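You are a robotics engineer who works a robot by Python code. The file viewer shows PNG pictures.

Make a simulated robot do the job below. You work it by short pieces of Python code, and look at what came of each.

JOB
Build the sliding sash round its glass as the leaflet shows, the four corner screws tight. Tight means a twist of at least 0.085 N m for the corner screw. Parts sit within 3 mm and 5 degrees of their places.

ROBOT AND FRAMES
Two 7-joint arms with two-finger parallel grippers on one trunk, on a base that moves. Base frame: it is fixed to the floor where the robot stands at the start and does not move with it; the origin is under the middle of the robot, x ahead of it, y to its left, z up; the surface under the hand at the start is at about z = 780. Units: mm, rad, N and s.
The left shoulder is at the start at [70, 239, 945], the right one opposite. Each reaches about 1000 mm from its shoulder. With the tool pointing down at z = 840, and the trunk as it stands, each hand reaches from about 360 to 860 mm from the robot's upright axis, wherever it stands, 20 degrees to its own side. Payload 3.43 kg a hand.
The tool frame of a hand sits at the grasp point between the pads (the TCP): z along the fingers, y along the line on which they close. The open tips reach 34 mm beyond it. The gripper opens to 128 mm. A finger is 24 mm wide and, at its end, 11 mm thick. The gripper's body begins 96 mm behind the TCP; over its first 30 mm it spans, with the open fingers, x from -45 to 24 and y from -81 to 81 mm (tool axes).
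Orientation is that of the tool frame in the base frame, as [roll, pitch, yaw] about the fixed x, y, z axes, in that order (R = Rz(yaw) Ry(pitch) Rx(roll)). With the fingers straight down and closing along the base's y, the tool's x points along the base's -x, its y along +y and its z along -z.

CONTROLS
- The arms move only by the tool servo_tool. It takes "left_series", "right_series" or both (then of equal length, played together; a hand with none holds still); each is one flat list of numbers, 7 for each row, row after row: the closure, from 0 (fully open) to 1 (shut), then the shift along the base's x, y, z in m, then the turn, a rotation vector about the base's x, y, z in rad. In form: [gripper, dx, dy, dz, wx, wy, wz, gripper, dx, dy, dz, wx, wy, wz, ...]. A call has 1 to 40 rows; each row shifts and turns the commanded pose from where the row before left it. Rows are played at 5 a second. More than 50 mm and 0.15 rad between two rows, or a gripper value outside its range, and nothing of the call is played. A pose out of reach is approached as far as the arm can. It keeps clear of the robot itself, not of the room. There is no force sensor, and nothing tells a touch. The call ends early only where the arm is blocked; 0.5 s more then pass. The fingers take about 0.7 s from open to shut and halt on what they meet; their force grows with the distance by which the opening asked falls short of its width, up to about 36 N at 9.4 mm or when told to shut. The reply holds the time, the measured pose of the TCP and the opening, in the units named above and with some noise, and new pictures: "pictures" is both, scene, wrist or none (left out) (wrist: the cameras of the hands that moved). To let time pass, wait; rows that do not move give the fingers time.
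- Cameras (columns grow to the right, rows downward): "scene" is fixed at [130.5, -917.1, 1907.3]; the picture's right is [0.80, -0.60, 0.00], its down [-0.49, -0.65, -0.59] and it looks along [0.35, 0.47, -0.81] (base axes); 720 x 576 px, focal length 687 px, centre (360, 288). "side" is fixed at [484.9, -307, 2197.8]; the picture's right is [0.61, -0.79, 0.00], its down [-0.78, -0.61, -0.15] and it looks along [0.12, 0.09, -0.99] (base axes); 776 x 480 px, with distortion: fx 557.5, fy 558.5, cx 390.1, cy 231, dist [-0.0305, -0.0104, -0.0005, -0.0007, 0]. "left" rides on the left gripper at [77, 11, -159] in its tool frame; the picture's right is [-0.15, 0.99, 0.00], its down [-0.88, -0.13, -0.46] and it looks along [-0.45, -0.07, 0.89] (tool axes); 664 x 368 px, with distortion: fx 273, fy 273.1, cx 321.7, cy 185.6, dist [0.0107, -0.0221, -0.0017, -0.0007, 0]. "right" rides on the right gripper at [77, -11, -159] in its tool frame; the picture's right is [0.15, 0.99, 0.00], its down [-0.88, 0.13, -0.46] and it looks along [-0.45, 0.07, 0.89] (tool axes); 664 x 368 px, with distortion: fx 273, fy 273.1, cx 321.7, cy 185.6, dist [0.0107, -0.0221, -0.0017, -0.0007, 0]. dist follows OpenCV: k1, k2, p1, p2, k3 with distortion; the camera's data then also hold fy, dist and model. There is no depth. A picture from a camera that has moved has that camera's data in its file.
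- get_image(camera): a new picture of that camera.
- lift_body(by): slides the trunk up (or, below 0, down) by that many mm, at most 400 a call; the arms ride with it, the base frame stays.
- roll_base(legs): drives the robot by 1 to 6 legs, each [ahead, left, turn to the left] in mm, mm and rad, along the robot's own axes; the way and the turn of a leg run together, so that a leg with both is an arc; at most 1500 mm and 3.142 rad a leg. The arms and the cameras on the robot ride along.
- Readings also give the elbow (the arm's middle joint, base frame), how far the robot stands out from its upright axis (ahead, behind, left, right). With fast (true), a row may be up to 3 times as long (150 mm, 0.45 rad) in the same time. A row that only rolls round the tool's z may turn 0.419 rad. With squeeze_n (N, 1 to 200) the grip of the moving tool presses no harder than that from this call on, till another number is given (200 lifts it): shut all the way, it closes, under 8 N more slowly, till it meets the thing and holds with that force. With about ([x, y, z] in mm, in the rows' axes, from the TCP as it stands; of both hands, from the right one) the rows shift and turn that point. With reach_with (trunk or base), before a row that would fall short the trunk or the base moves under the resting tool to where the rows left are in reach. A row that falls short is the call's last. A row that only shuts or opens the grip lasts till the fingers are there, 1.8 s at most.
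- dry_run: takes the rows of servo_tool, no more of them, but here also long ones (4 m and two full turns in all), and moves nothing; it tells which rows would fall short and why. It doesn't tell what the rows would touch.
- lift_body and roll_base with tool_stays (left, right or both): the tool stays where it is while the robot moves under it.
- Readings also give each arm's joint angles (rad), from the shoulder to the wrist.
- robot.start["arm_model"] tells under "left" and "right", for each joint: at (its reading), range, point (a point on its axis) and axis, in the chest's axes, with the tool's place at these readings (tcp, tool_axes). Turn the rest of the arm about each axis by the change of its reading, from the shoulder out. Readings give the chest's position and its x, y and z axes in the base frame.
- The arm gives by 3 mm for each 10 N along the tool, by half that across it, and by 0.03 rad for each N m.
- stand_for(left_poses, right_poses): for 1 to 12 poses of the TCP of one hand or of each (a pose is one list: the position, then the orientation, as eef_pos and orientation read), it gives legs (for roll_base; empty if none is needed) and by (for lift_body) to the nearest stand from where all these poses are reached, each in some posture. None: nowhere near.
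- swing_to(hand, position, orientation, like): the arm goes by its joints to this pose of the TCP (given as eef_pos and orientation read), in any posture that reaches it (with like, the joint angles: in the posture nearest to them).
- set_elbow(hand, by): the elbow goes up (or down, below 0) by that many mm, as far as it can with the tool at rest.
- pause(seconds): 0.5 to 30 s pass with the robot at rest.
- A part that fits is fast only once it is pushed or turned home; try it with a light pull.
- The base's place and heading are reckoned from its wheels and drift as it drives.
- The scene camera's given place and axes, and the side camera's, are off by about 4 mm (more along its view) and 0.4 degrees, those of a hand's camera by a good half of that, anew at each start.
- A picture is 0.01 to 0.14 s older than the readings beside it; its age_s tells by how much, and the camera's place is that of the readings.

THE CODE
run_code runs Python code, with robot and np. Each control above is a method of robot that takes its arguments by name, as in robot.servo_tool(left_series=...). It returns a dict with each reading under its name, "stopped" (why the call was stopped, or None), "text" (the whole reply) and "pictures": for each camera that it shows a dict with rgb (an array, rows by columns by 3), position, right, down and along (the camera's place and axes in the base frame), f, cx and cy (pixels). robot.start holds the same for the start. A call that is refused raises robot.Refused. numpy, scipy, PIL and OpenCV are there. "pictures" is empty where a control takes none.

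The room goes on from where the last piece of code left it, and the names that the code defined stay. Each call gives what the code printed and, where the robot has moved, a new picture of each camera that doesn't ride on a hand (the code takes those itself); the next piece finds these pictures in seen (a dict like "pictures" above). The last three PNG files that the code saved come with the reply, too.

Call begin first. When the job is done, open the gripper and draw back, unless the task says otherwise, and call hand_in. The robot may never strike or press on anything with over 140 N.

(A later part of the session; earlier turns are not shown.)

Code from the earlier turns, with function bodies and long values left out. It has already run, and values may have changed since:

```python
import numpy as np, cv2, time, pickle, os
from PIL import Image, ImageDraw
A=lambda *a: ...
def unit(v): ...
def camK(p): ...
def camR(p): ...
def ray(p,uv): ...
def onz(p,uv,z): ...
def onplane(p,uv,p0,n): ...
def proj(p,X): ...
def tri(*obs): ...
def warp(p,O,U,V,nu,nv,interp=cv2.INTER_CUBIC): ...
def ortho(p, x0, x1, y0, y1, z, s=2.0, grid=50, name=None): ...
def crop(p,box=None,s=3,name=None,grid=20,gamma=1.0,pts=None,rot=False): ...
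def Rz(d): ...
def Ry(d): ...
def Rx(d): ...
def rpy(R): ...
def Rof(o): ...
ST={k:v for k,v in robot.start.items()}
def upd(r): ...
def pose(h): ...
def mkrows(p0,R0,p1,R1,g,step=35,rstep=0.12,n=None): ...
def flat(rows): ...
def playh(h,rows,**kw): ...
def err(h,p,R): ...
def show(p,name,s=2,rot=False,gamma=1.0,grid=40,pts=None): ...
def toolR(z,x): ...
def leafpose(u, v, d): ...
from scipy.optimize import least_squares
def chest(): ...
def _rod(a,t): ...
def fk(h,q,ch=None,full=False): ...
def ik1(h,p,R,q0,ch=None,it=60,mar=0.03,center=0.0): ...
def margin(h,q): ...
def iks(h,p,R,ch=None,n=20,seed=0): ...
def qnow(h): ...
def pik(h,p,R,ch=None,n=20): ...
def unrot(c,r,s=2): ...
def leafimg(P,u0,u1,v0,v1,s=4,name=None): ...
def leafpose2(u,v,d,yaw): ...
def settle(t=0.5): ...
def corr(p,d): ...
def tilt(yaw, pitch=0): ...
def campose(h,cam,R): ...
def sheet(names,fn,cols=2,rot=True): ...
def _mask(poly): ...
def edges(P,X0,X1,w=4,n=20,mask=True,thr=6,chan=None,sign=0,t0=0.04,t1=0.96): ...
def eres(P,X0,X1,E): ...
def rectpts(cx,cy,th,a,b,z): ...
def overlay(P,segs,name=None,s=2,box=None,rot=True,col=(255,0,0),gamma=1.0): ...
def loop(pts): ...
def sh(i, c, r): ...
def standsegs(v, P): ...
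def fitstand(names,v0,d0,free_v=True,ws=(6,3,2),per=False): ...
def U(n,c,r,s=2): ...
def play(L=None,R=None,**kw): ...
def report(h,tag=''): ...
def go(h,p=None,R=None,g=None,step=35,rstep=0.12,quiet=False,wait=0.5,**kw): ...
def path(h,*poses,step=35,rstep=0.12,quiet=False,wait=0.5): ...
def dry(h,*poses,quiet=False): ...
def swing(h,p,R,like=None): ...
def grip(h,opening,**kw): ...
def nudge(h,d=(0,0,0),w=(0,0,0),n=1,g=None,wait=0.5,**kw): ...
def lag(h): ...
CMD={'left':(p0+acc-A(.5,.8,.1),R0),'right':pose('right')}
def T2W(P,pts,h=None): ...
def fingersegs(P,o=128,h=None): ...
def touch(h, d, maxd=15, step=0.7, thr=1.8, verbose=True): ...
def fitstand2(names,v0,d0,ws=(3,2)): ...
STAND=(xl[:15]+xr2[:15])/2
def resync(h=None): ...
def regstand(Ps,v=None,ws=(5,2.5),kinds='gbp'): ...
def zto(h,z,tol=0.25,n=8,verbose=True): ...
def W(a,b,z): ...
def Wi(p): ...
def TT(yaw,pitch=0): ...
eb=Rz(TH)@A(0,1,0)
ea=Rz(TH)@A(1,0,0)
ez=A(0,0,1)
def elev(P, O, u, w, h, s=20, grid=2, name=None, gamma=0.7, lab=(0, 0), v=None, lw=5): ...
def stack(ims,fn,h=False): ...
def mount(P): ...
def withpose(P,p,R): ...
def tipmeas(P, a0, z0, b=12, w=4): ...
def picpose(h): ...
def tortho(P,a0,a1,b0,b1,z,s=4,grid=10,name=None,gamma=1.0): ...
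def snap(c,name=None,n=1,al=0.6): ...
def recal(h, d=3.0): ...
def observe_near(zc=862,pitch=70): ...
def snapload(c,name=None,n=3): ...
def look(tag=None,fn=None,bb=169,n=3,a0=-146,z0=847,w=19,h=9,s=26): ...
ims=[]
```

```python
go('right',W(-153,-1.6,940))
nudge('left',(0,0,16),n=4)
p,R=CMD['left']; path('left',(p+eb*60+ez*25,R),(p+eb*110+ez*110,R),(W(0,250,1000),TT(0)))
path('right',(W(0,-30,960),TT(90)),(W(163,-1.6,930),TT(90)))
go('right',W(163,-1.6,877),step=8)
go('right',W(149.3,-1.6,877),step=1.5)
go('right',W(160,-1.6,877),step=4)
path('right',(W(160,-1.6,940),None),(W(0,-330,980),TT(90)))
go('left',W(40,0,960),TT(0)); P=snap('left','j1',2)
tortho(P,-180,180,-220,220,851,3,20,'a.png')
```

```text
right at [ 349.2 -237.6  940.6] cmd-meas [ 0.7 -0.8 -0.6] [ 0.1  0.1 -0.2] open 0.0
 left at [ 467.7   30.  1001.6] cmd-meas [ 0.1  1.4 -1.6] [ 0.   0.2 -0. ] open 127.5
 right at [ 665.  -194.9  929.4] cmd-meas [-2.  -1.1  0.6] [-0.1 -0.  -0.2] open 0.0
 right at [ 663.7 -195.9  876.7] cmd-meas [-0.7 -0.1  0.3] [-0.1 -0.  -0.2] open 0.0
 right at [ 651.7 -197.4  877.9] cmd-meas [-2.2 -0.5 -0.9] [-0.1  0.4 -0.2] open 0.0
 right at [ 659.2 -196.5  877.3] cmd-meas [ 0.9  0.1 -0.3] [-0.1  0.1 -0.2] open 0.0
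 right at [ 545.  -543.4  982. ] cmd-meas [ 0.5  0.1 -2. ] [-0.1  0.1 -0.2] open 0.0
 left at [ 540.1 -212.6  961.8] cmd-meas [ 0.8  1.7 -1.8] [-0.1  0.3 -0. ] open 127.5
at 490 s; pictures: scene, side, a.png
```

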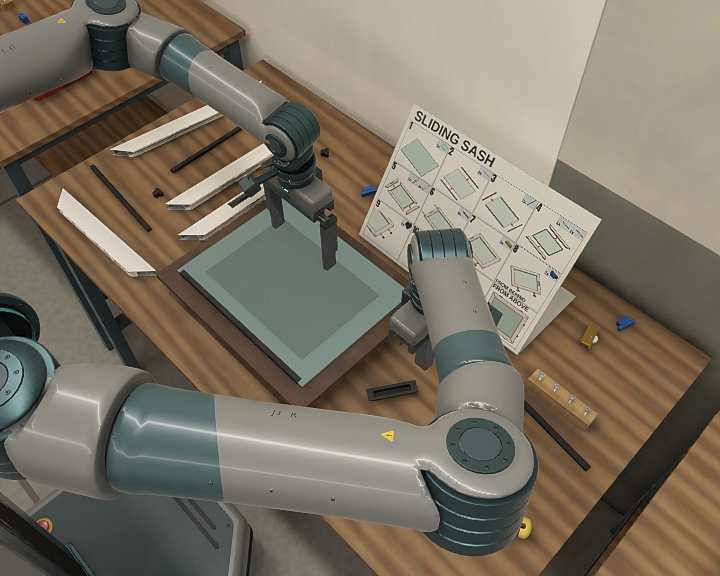

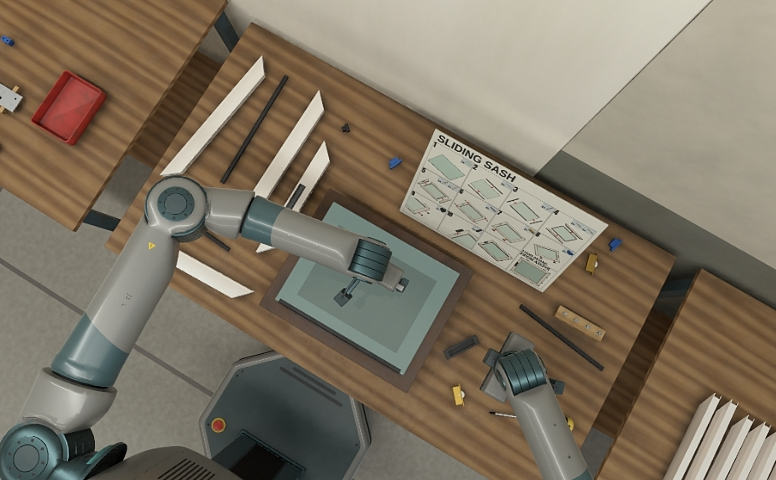

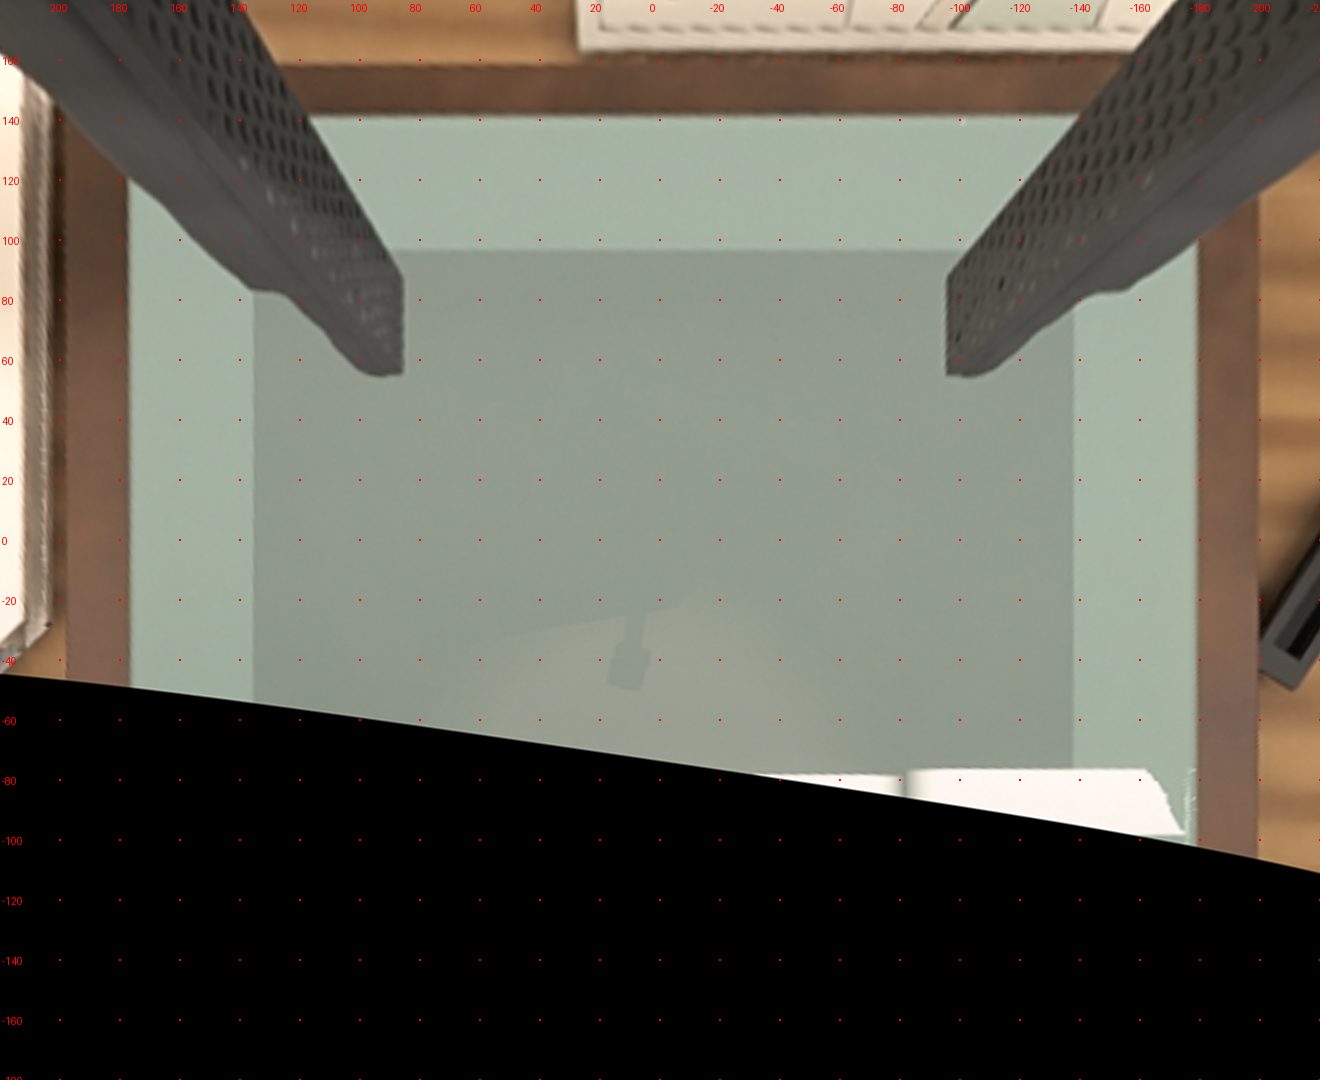

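```python
def darkbar(P,c,ang,L,z,wid=40,s=3,thr=None,name=None):
    # rectify round a dark bar (centre c, heading ang) and measure its box
    u=A(np.cos(np.radians(ang)),np.sin(np.radians(ang)),0); v=np.cross(ez,u)
    O=A(c[0],c[1],z)-u*(L/2+30)+v*wid
    im=warp(P,O,u/s,-v/s,int((L+60)*s),int(2*wid*s))
    I=Image.fromarray(im); D=ImageDraw.Draw(I)
    for t in np.arange(-200,201,10):
        x=(t+L/2+30)*s
        for q in (-20,-10,0,10,20): D.rectangle([x-.6,(wid-q)*s-.6,x+.6,(wid-q)*s+.6],fill=(255,0,0))
        if t%20==0: D.text((x-8,2),str(t),fill=(255,0,0))
    if name: I.save(name)
    return I
def fitbar(Ps,c,ang,L,wd,z,zb,ws=(6,2.5),freeL=True,mask=True,thr=8):
    # silhouette fit of a box lying flat: returns centre, heading, length, width
    def segs(x,P):
        T=rectpts(x[0],x[1],x[2],x[3]/2,x[4]/2,z); out=[]
        for i in range(4):
            X0,X1=T[i],T[(i+1)%4]; m=(X0+X1)/2; o=(np.array(P['position'])-m)@unit(m-A(x[0],x[1],z))>0
            d=A(0,0,z-zb) if o else 0
            out.append((X0-d,X1-d))
        return out
    x=A(c[0],c[1],ang,L,wd); x0=x.copy()
    for w in ws:
        obs=[]
        for P in Ps:
            for i,(X0,X1) in enumerate(segs(x,P)):
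                E=edges(P,X0,X1,w=w,n=(24 if i%2 else 3),mask=mask,thr=thr,t0=0.04 if i%2 else 0.3,t1=0.96 if i%2 else 0.7)
                if len(E): obs.append((P,i,E))
        res=lambda x: np.concatenate([eres(P,*segs(x,P)[i],E) for P,i,E in obs]+[[(x[3]-x0[3])*(0.1 if freeL else 5),(x[4]-x0[4])*1.0],(x[:2]-x0[:2])*0.01])
        x=least_squares(res,x,loss='soft_l1',f_scale=0.3).x
    print('bar',x.round(2),'edges',[(i,len(E)) for P,i,E in obs],'med',np.median(np.abs(res(x))).round(2)); return x
go('left',A(640,265,980),tilt(-60)); Pa=snap('left','k1',2)
go('left',A(690,277,900),tilt(-82)); Pb=snap('left','k2',2)
stack([darkbar(q,(648,277),7.2,337,788) for q in (Pa,Pb)],'a.png')
```

```text
left at [638.5 265.2 978.4] cmd-meas [ 1.5 -0.2  1.6] [ 0.1 -0.2  0.1] open 127.5
['left hand out of reach, approached as far as the arm can: row 4 (row 4: the arm is stretched; short by 21.0 mm and 0.087 rad)']
Traceback (most recent call last):
  File "code63", line 34, in <module>
    go('left',A(690,277,900),tilt(-82)); Pb=snap('left','k2',2)
    ~~^^^^^^^^^^^^^^^^^^^^^^^^^^^^^^^^^
RuntimeError: move fell short or was stopped
at 496 s; pictures: scene, side
```

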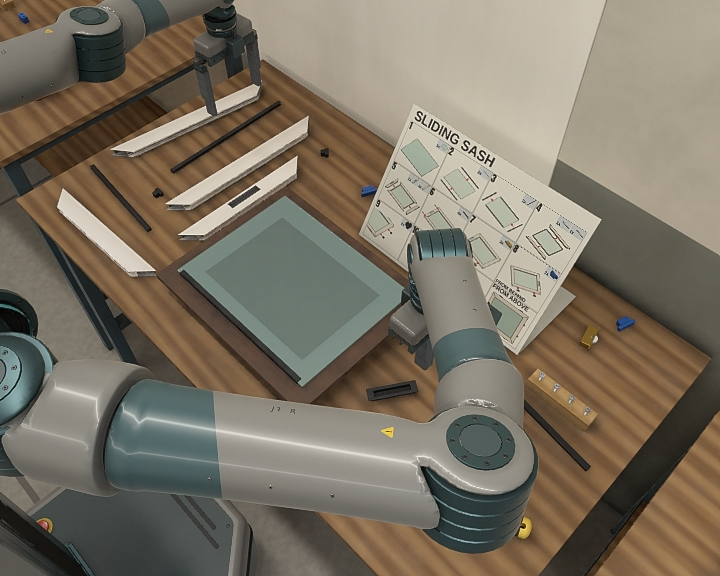

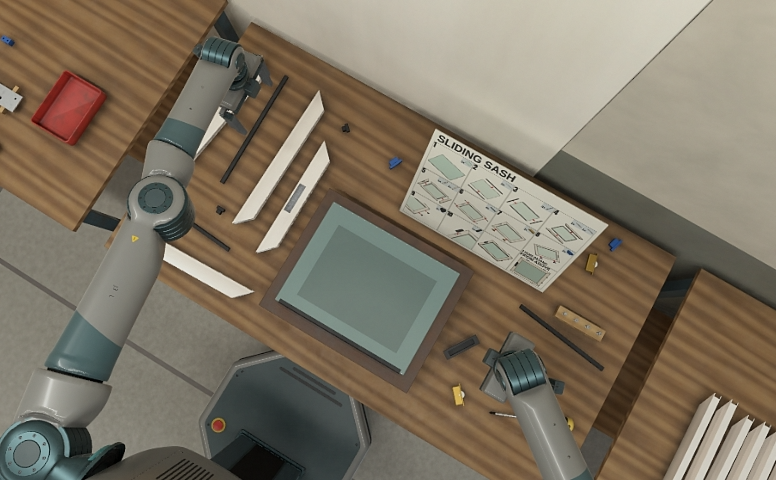

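```python
go('left',A(520,200,1010),tilt(-30))
def rebase(ahead=0,left=0,lift=0,turn=0,stays='both',cal=('left','right')):
    kw={'tool_stays':stays} if stays else {}
    if lift: r=upd(robot.lift_body(by=lift,**kw))
    if ahead or left or turn: r=upd(robot.roll_base(legs=[[ahead,left,turn]],**kw))
    resync(); print('base',ST['robot x, y, heading'],'chest',ST['chest position'],pose('left')[0],pose('right')[0])
    for h in cal: recal(h)
rebase(60,0,-90)
def regG(h='left',at=(20,0,970),yaw=0,kinds='bp'):
    global STAND
    go(h,W(*at),TT(yaw),quiet=True); P=snap(h,'reg',2); return regstand([P],kinds=kinds)
v=regG(); print(Wi(A(v[7],v[8],0)),v[9],v[12])
```

```text
left at [ 515.9  200.1 1012.6] cmd-meas [ 4.1 -0.1 -2.6] [ 0.   0.2 -0.1] open 127.5
base [1.1, -246.5, 0.127] chest [8.0, -250.9, 1231.5] [ 516.   199.7 1012.9] [ 544.6 -541.9  981.5]
left cmd offset [ 0.93 -0.05 -0.56] [ 0.04  0.01 -0.01] sd [0.78 0.7  0.35] [0.03 0.03 0.02]
right cmd offset [-0.09  1.37 -0.79] [ 0.04 -0.04 -0.02] sd [0.62 0.33 0.76] [0.02 0.03 0.03]
shift [-1.3   0.47 -0.08 -0.86] n 126 med 0.13
[-0.646 -0.541  0.   ] 7.575974317645335 838.7997417744051
at 521 s; pictures: scene, side
```

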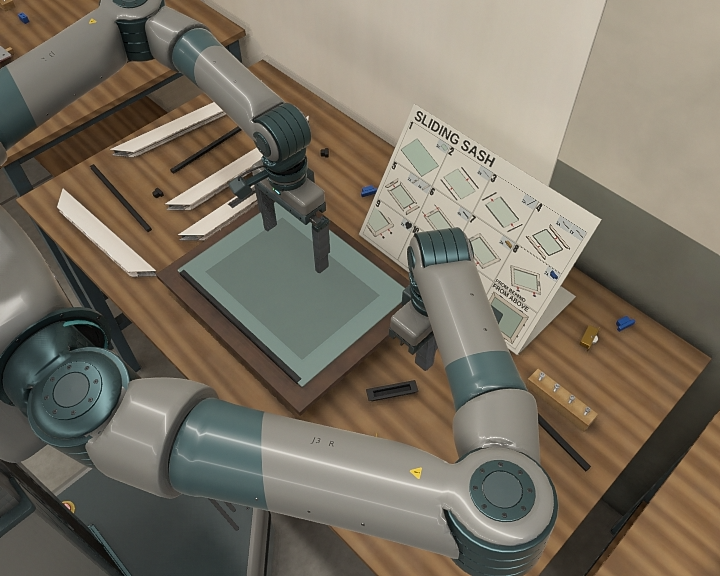

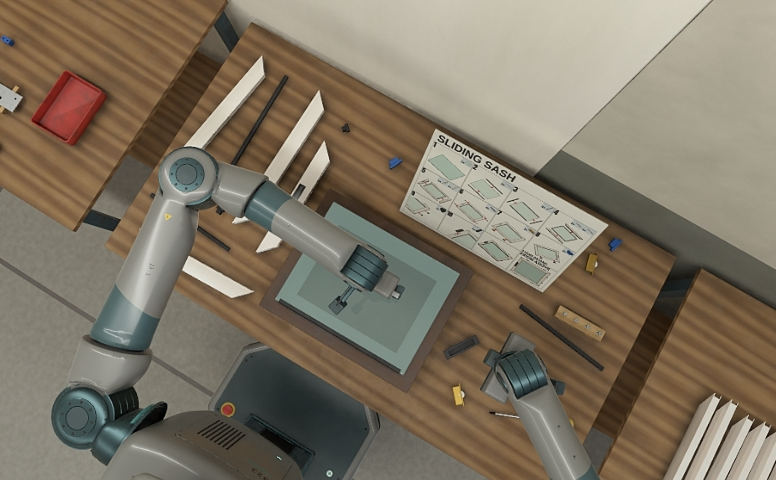

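```python
ps=[(A(640,245,930),tilt(-82)),(A(620,277,900),tilt(7))]
if dry('left',*ps,(A(648,277,816),tilt(7))):
    go('left',*ps[0]); Pa=snap('left','k1',2)
    go('left',*ps[1]); Pb=snap('left','k2',2)
    xg=fitbar([Pa,Pb],(648,277),7.2,337,10.4,788,780)
    stack([darkbar(q,xg[:2],xg[2],337,788) for q in (Pa,Pb)],'a.png')
```

```text
9 rows: every row is in reach
 left at [639.  245.  928.9] cmd-meas [ 1.  -0.   1.1] [ 0.2 -0.1 -0.3] open 127.5
 left at [620.2 276.7 899.4] cmd-meas [-0.2  0.3  0.6] [-0.4 -0.1 -0. ] open 127.5
bar [650.51 280.39   8.98 337.59  11.23] edges [(0, 3), (1, 24), (2, 3), (3, 24), (1, 20), (3, 21)] med 0.08
at 528 s; pictures: scene, side, a.png
```

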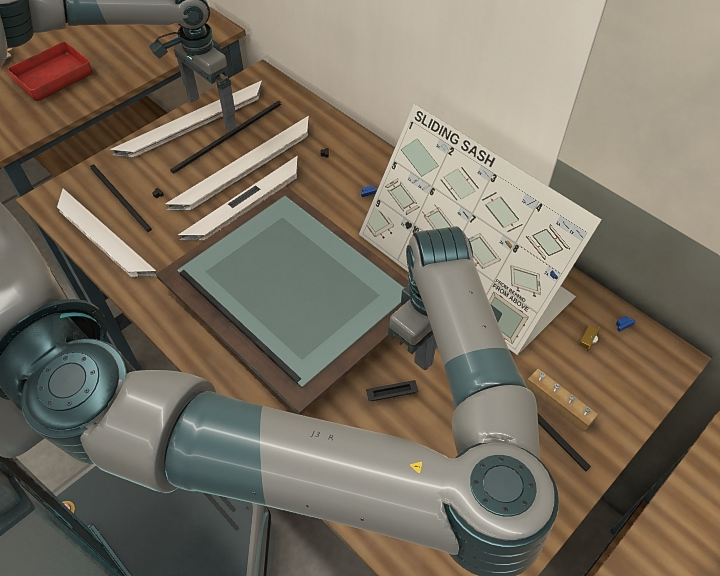

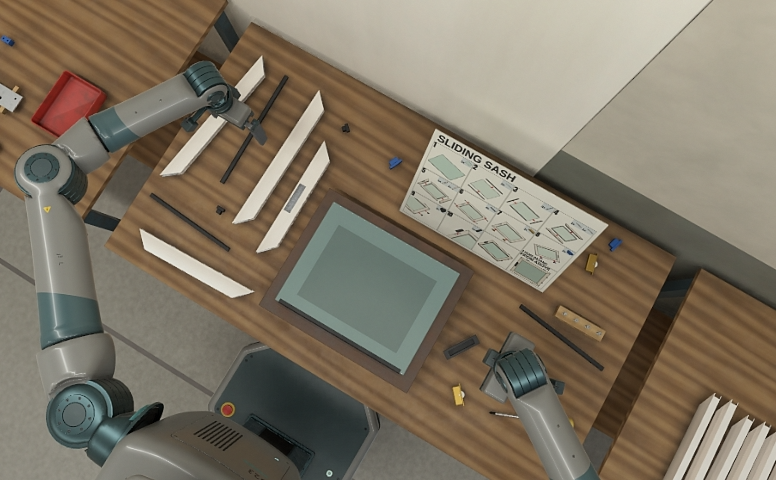

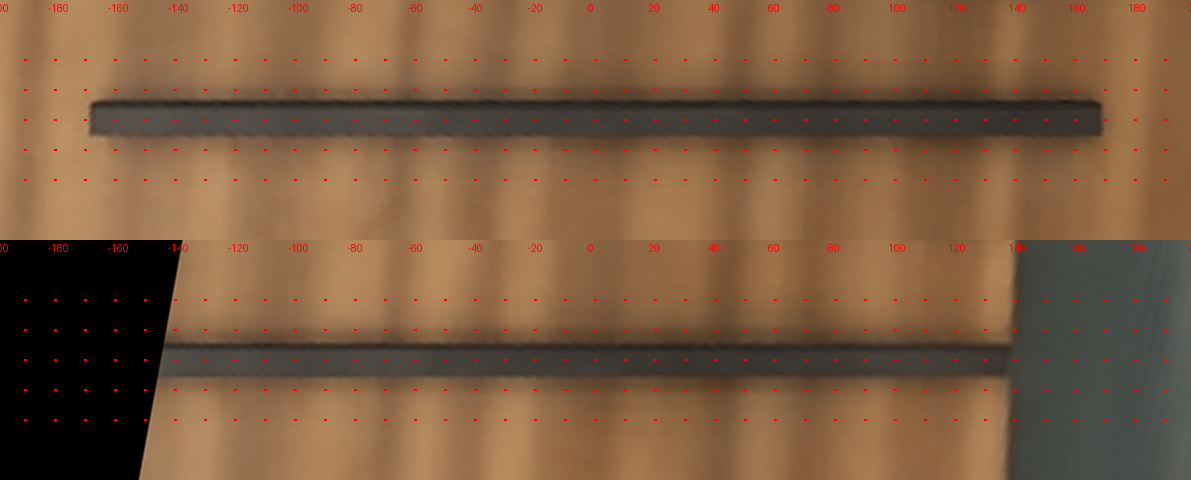

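```python
def pickbar(h,x,yaw,z,op=28,sq=8,check=True):
    grip(h,op); R=tilt(yaw)
    go(h,A(x[0],x[1],z+45),R,quiet=True); go(h,A(x[0],x[1],z+12),step=8,quiet=True)
    P=snap(h,'pick',2); I1=darkbar(P,x[:2],x[2],200,788,wid=25)
    go(h,A(x[0],x[1],z),step=3)
    P=snap(h,'pick2',2); I2=darkbar(P,x[:2],x[2],200,788,wid=25)
    return I1,I2
ims=pickbar('left',xg,xg[2],817.5); stack(ims,'a.png')
```

```text
left opening 27.8
 left at [651.4 281.  817.5] cmd-meas [-0.9 -0.6 -0. ] [-0.1 -0.  -0.1] open 27.8
at 535 s; pictures: scene, side, a.png
```

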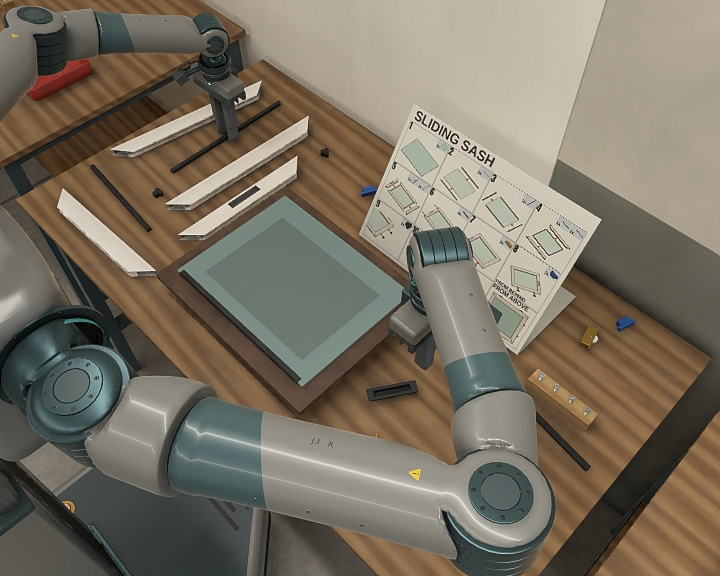

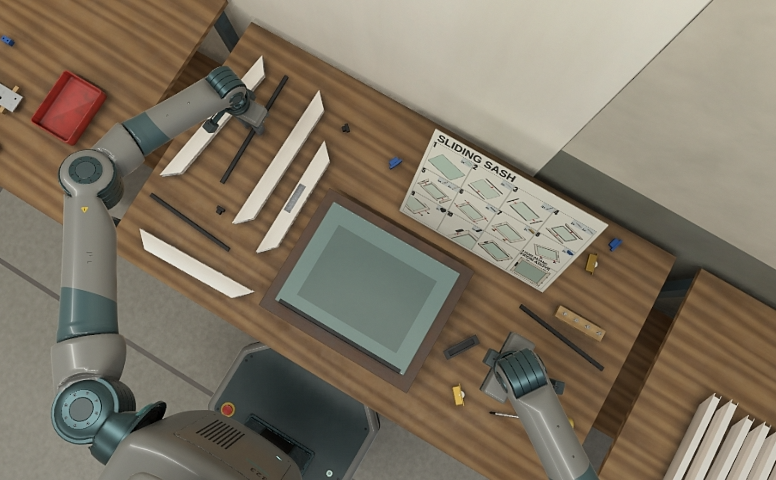

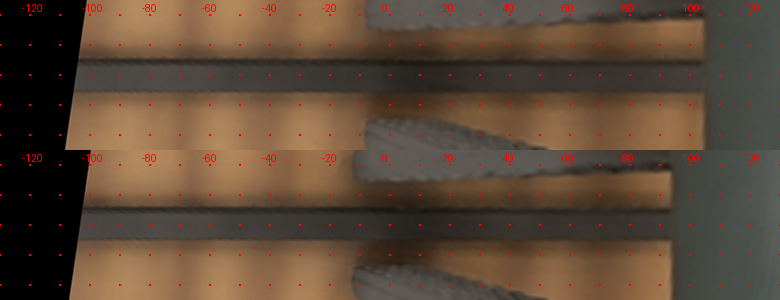

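```python
def grip(h,opening,**kw):
    g=float(np.clip(1-opening/128.,0,1)); r=playh(h,[[g,0,0,0,0,0,0]],**kw); settle()
    for i in range(6):
        o=ST[h+'_opening']; r=playh(h,[[g,0,0,0,0,0,0]]*2)
        if abs(ST[h+'_opening']-o)<0.25: break
    print(h,'opening',ST[h+'_opening']); return r
grip('left',16); grip('left',0,squeeze_n=10)
nudge('left',(0,0,15),n=3)
ps=[(A(640,270,920),tilt(9)),(A(560,150,920),TT(-90)),(W(100,30,920),TT(-90)),(W(161,-1.4,905),TT(-90))]
if ST['left_opening']>8 and dry('left',*ps):
    path('left',*ps,step=25,rstep=0.1)
    P=snap('left','k3',2); tortho(P,100,200,-130,110,873,5,10,'a.png')
```

```text
left opening 15.7
left opening 10.4
9 rows: every row is in reach
 left at [ 662.4 -195.2  905.8] cmd-meas [-1.4 -0.9 -0.8] [-0.   0.1  0. ] open 10.4
at 548 s; pictures: scene, side, a.png
```

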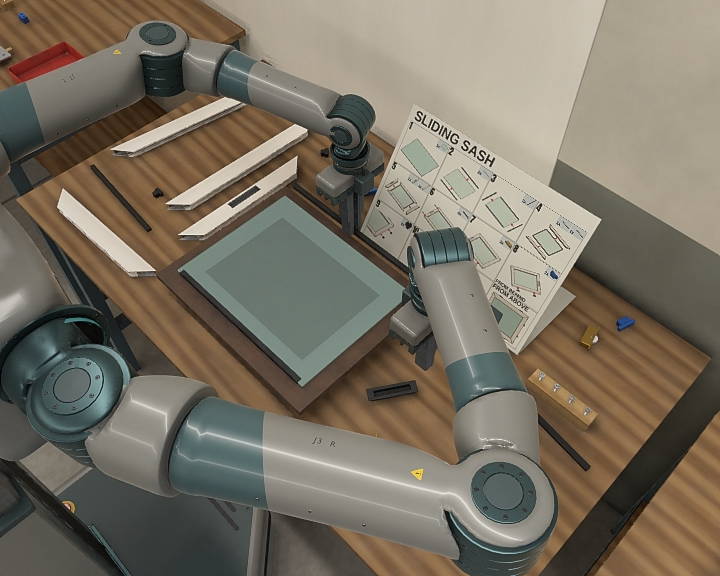

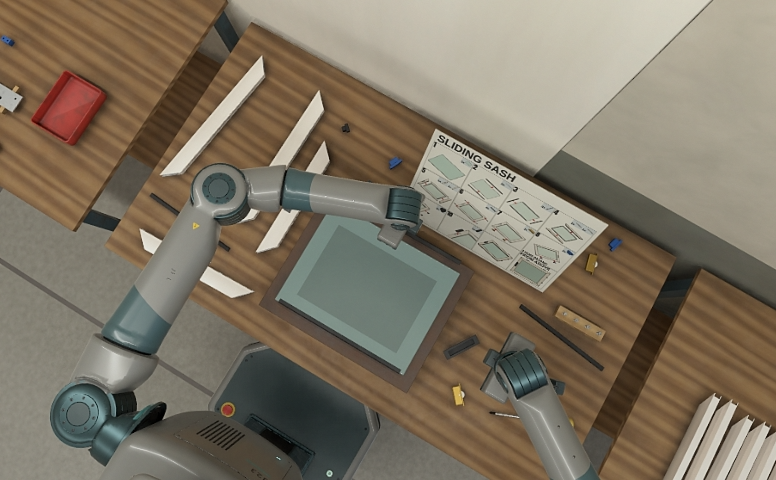

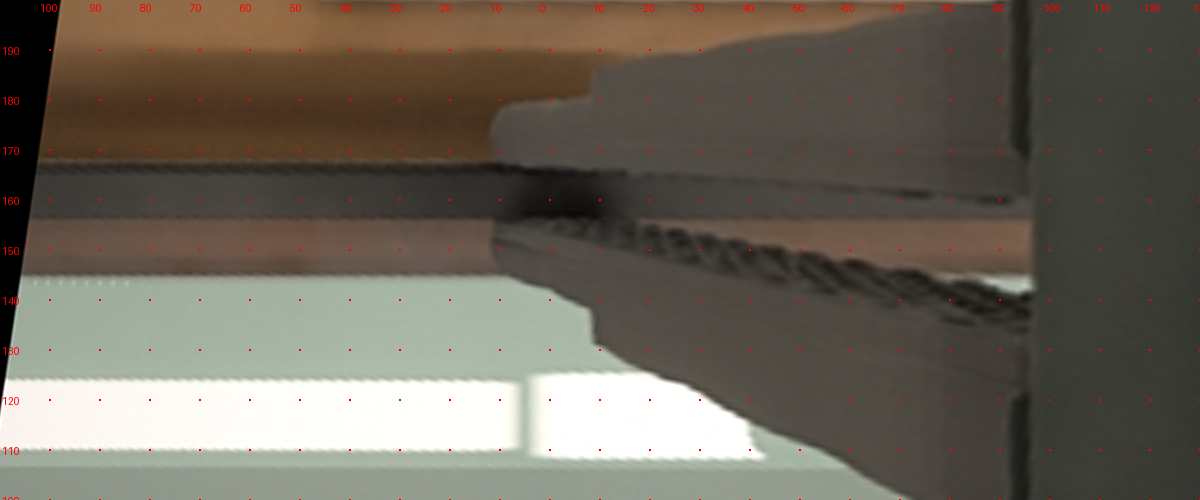

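```python
grip('right',128,squeeze_n=200)
p,R=campose('right',W(150,-243,864),TT(90,70))
for s in (-1,1): print(Wi(p+R@A(12,s*69,34)))
ps=[(p-eb*130+ez*110-ea*60,R),(p-eb*60+ez*30,R),(p,R)]
if dry('right',*ps):
    path('right',*ps,step=25)
    P=snap('right','m1',2); show(P,'a.png',rot=True)
```

```text
right opening 127.6
[208.    -39.408 859.07 ]
[ 70.    -39.408 859.07 ]
7 rows: every row is in reach
 right at [ 647.3 -265.6  879.8] cmd-meas [0.8 1.3 2.2] [-0.1 -0.1  0.1] open 127.6
at 556 s; pictures: scene, side, a.png
```

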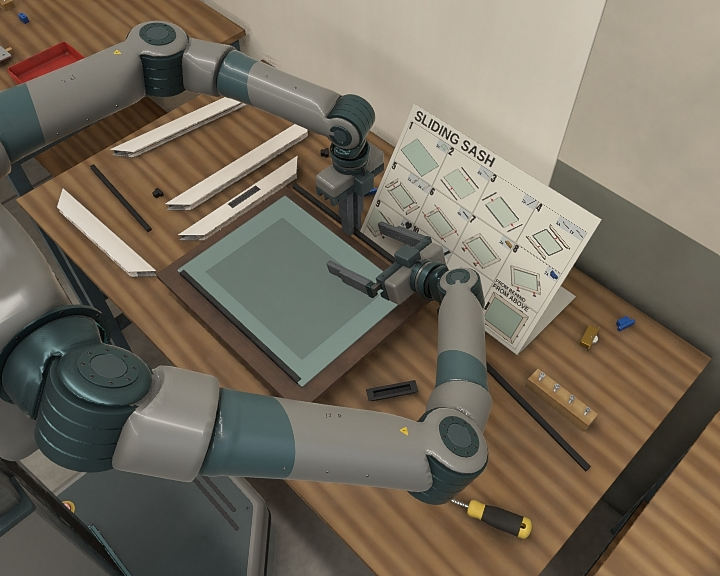

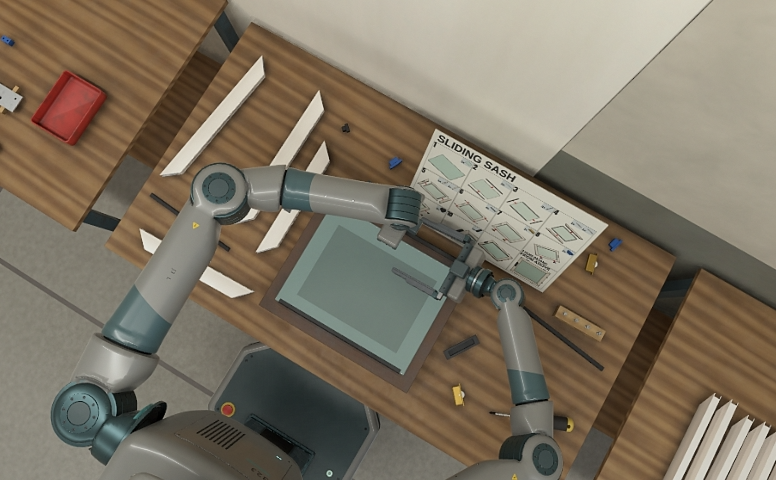

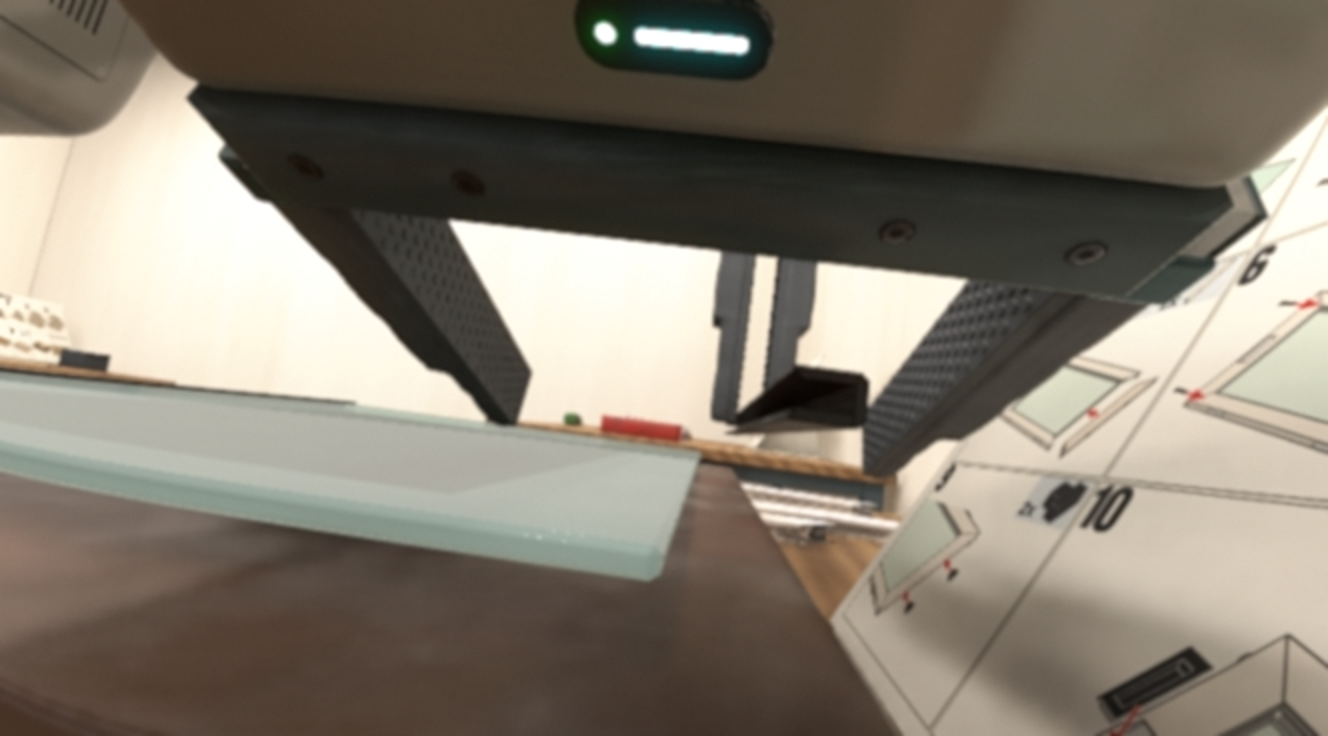

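```python
OBS=dict(h='right',n=ea,t=-eb,d=170)
def look(x0,z0=847,w=19,h=8,s=26,d=None,n=3,gamma=0.55,tag=None):
    # section view: x is the distance outward from the stand's centre, shown growing to the right
    o=OBS; P=snap(o['h'],tag,n,al=0); d=o['d'] if d is None else d
    return elev(P,W(0,0,z0)+o['n']*x0+o['t']*d,o['n'],w,h,s,lab=(x0,z0),gamma=gamma)
c=CMD['right'][0]; go('right',A(c[0],c[1],877),step=3)
pt=touch('right',(0,0,-1),thr=2.5,step=1.2,maxd=12)
go('left',W(160.5,-1.4,883),step=5); ims=[look(153)]
go('left',W(160.5,-1.4,877.6),step=2); ims.append(look(153))
grip('left',13.5); ims.append(look(153))
stack(ims,'a.png')
```

```text
right at [ 647.9 -263.5  876.5] cmd-meas [ 0.2 -0.8  0.5] [-0.1 -0.1  0.1] open 127.6
[(-874.5, -1.3), (-874.4, -0.2), (-873.2, -0.2), (-874.1, 1.9), (-874.0, 3.0)]
 left at [ 660.7 -195.5  884.3] cmd-meas [-0.2 -0.7 -1.3] [-0.   0.1  0. ] open 10.4
 left at [ 661.1 -194.7  877.7] cmd-meas [-0.6 -1.5 -0.1] [-0.1  0.1  0. ] open 10.4
left opening 13.0
at 567 s; pictures: scene, side, a.png
```

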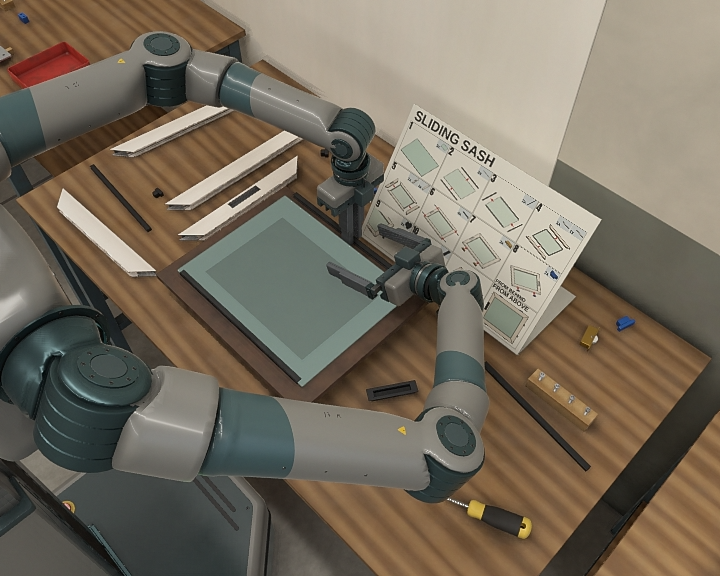

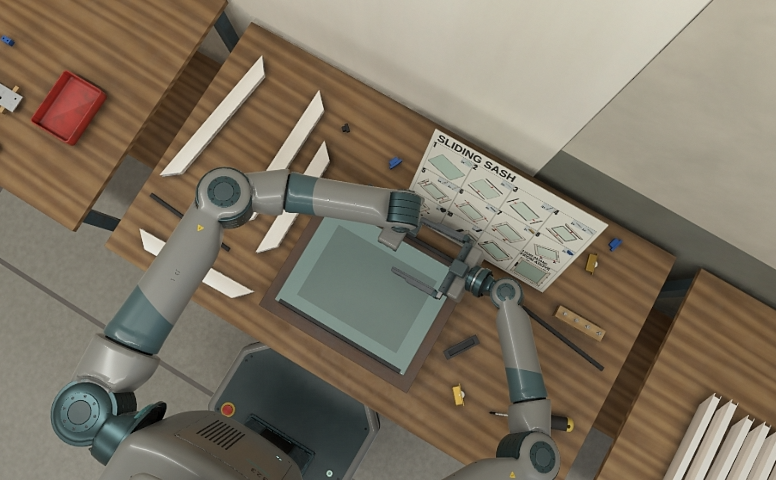

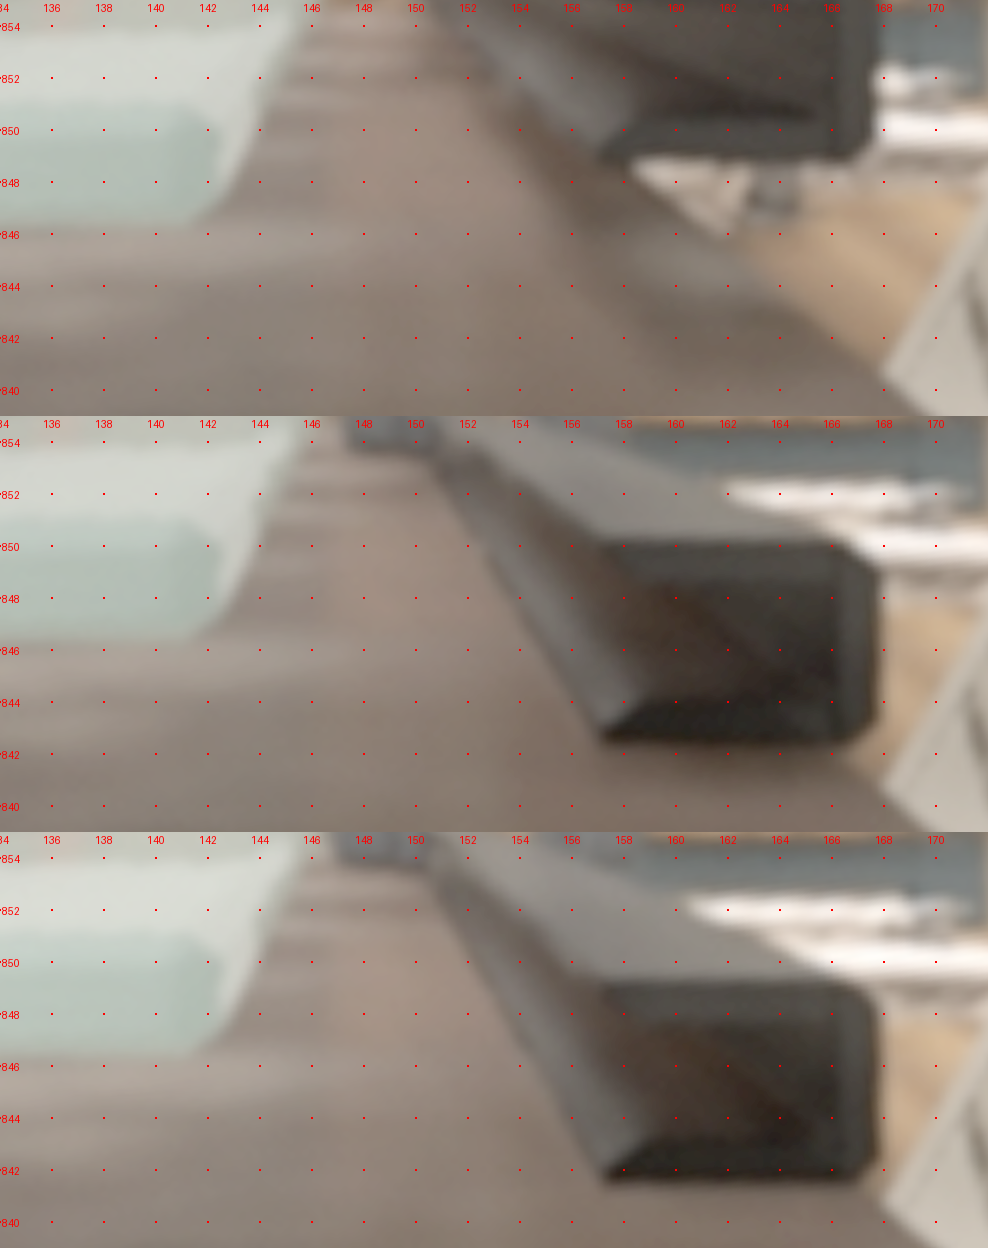

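```python
go('left',W(160.5,-1.4,884),step=3); go('left',W(160.5,-1.4,880.3),step=2)
grip('left',0,squeeze_n=6); ims=[look(153,846,d=13.4,w=38,h=16,s=13)]
go('left',W(160.5,-1.4,884.9),step=1.6)
go('left',W(150.5,-1.4,884.9),step=3); ims.append(look(150,849)); ims.append(look(150,849,d=13.4,w=38,h=16,s=13))
stack(ims,'a.png'); print(Wi(snap('right',al=0)['position']))
```

```text
left at [ 660.9 -195.4  884.5] cmd-meas [-0.4 -0.8 -0.5] [-0.   0.1  0. ] open 13.0
 left at [ 660.9 -195.4  879.1] cmd-meas [-0.4 -0.8  1.2] [-0.   0.1  0. ] open 13.0
left opening 10.6
 left at [ 662.4 -196.7  884.2] cmd-meas [-1.9  0.5  0.7] [ 0. -0.  0.] open 10.6
 left at [ 653.6 -197.6  885.6] cmd-meas [-3.   0.1 -0.7] [-0.   0.1 -0.1] open 10.6
[ 148.027 -246.5    857.305]
at 574 s; pictures: scene, side, a.png
```

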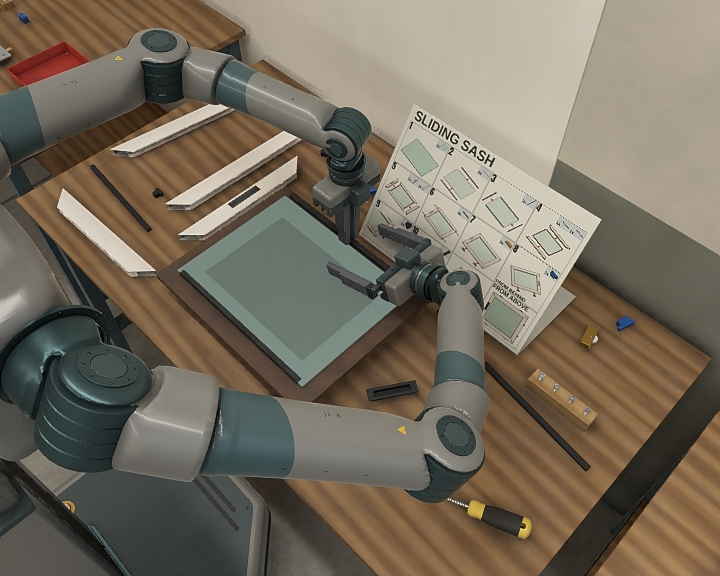

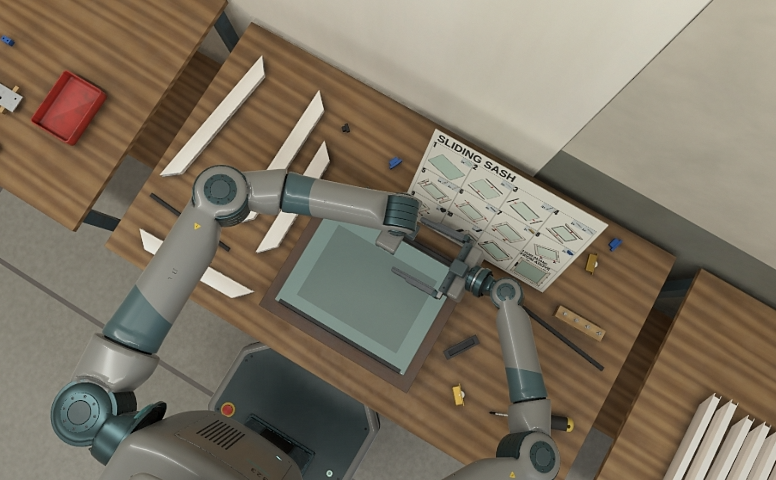

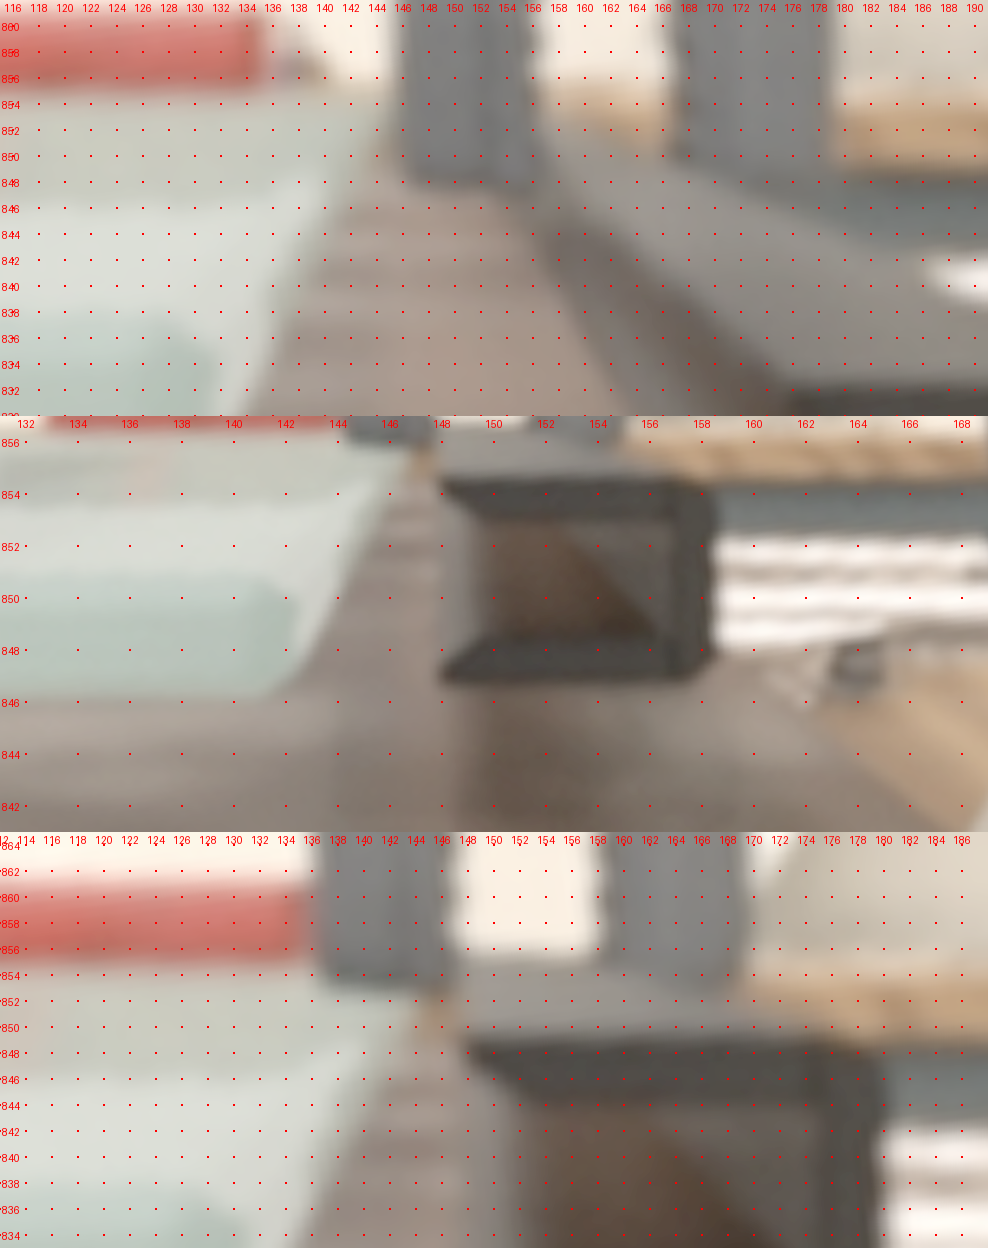

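```python
nudge('right',(0,0,-2))
ims=[]
for a in (146.5,143.5,140.5,137.5):
    go('left',W(a,-1.4,884.5),step=2); ims.append(look(143,850,h=6))
stack(ims,'a.png')
```

```text
left at [ 647.5 -197.2  885.1] cmd-meas [-0.8 -0.9 -0.6] [ 0.1  0.1 -0.1] open 10.6
 left at [ 646.1 -198.   884.7] cmd-meas [-2.4 -0.5 -0.2] [ 0.1  0.1 -0.1] open 10.6
 left at [ 646.7 -198.7  885.1] cmd-meas [-6.  -0.2 -0.6] [-0.1  0.4 -0.1] open 10.5
 left at [ 640.5 -198.2  886.2] cmd-meas [-2.8 -1.1 -1.7] [-0.1  0.5 -0.2] open 10.6
at 581 s; pictures: scene, side, a.png
```

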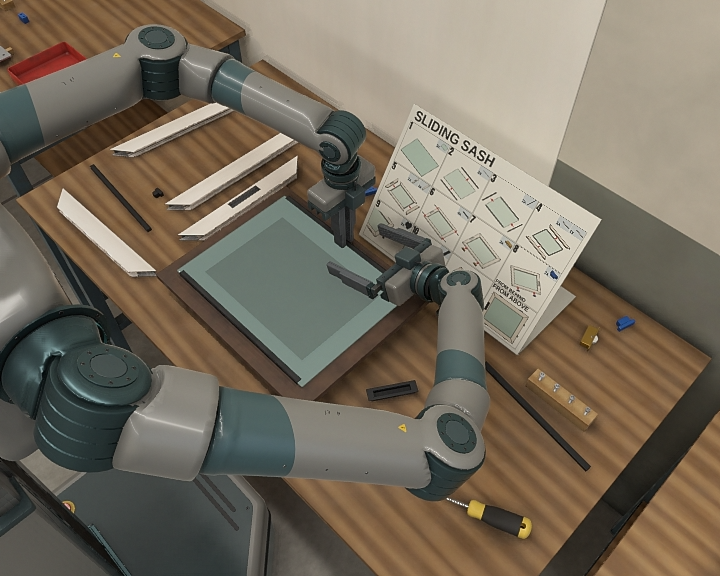

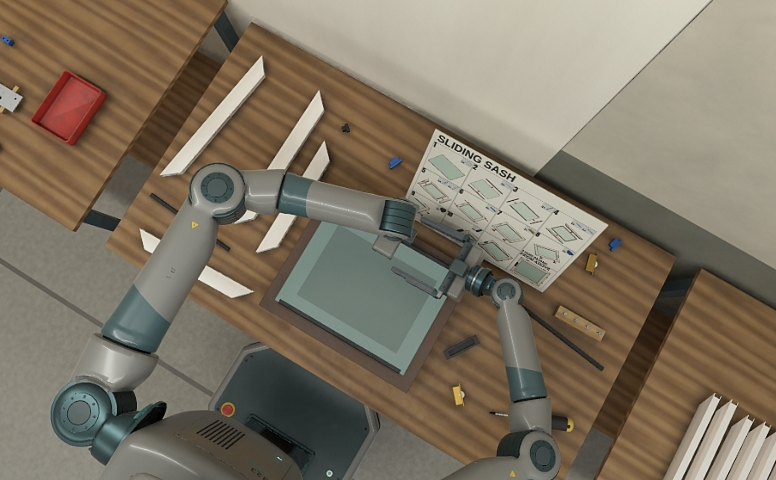

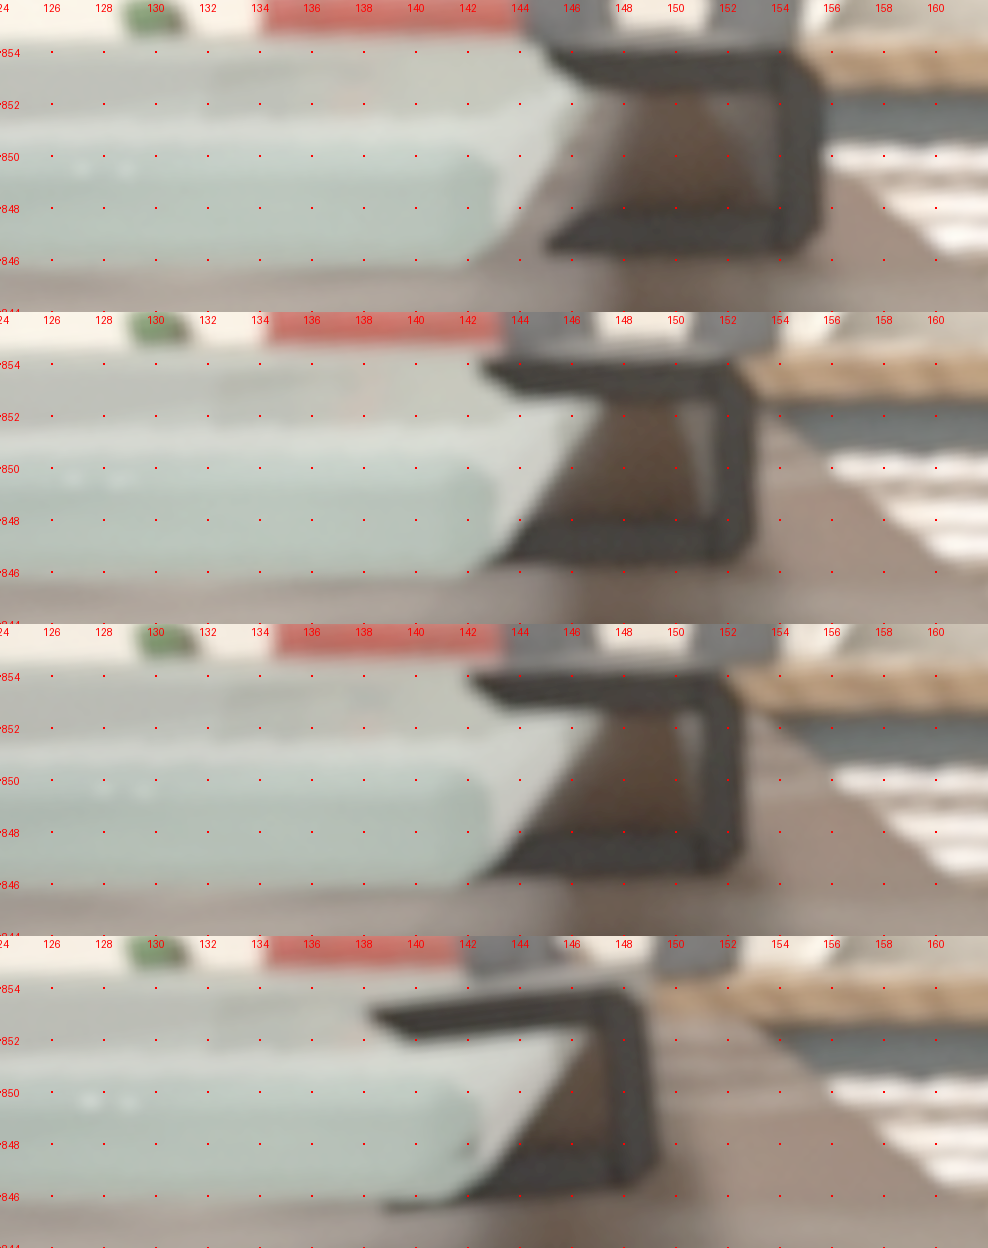

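```python
ims=[]
go('left',W(139.5,-1.4,884.5),step=2); ims.append(look(143,850,h=6))
go('left',W(136.5,-1.4,884.5),step=1.5); ims.append(look(143,850,h=6))
stack(ims,'a.png')
```

```text
left at [ 640.2 -198.3  886.1] cmd-meas [-0.5 -0.7 -1.6] [-0.1 -0.1 -0.2] open 10.7
 left at [ 640.2 -198.6  885.4] cmd-meas [-3.4 -0.8 -0.9] [-0.1  0.4 -0.1] open 10.6
at 583 s; pictures: scene, side, a.png
```

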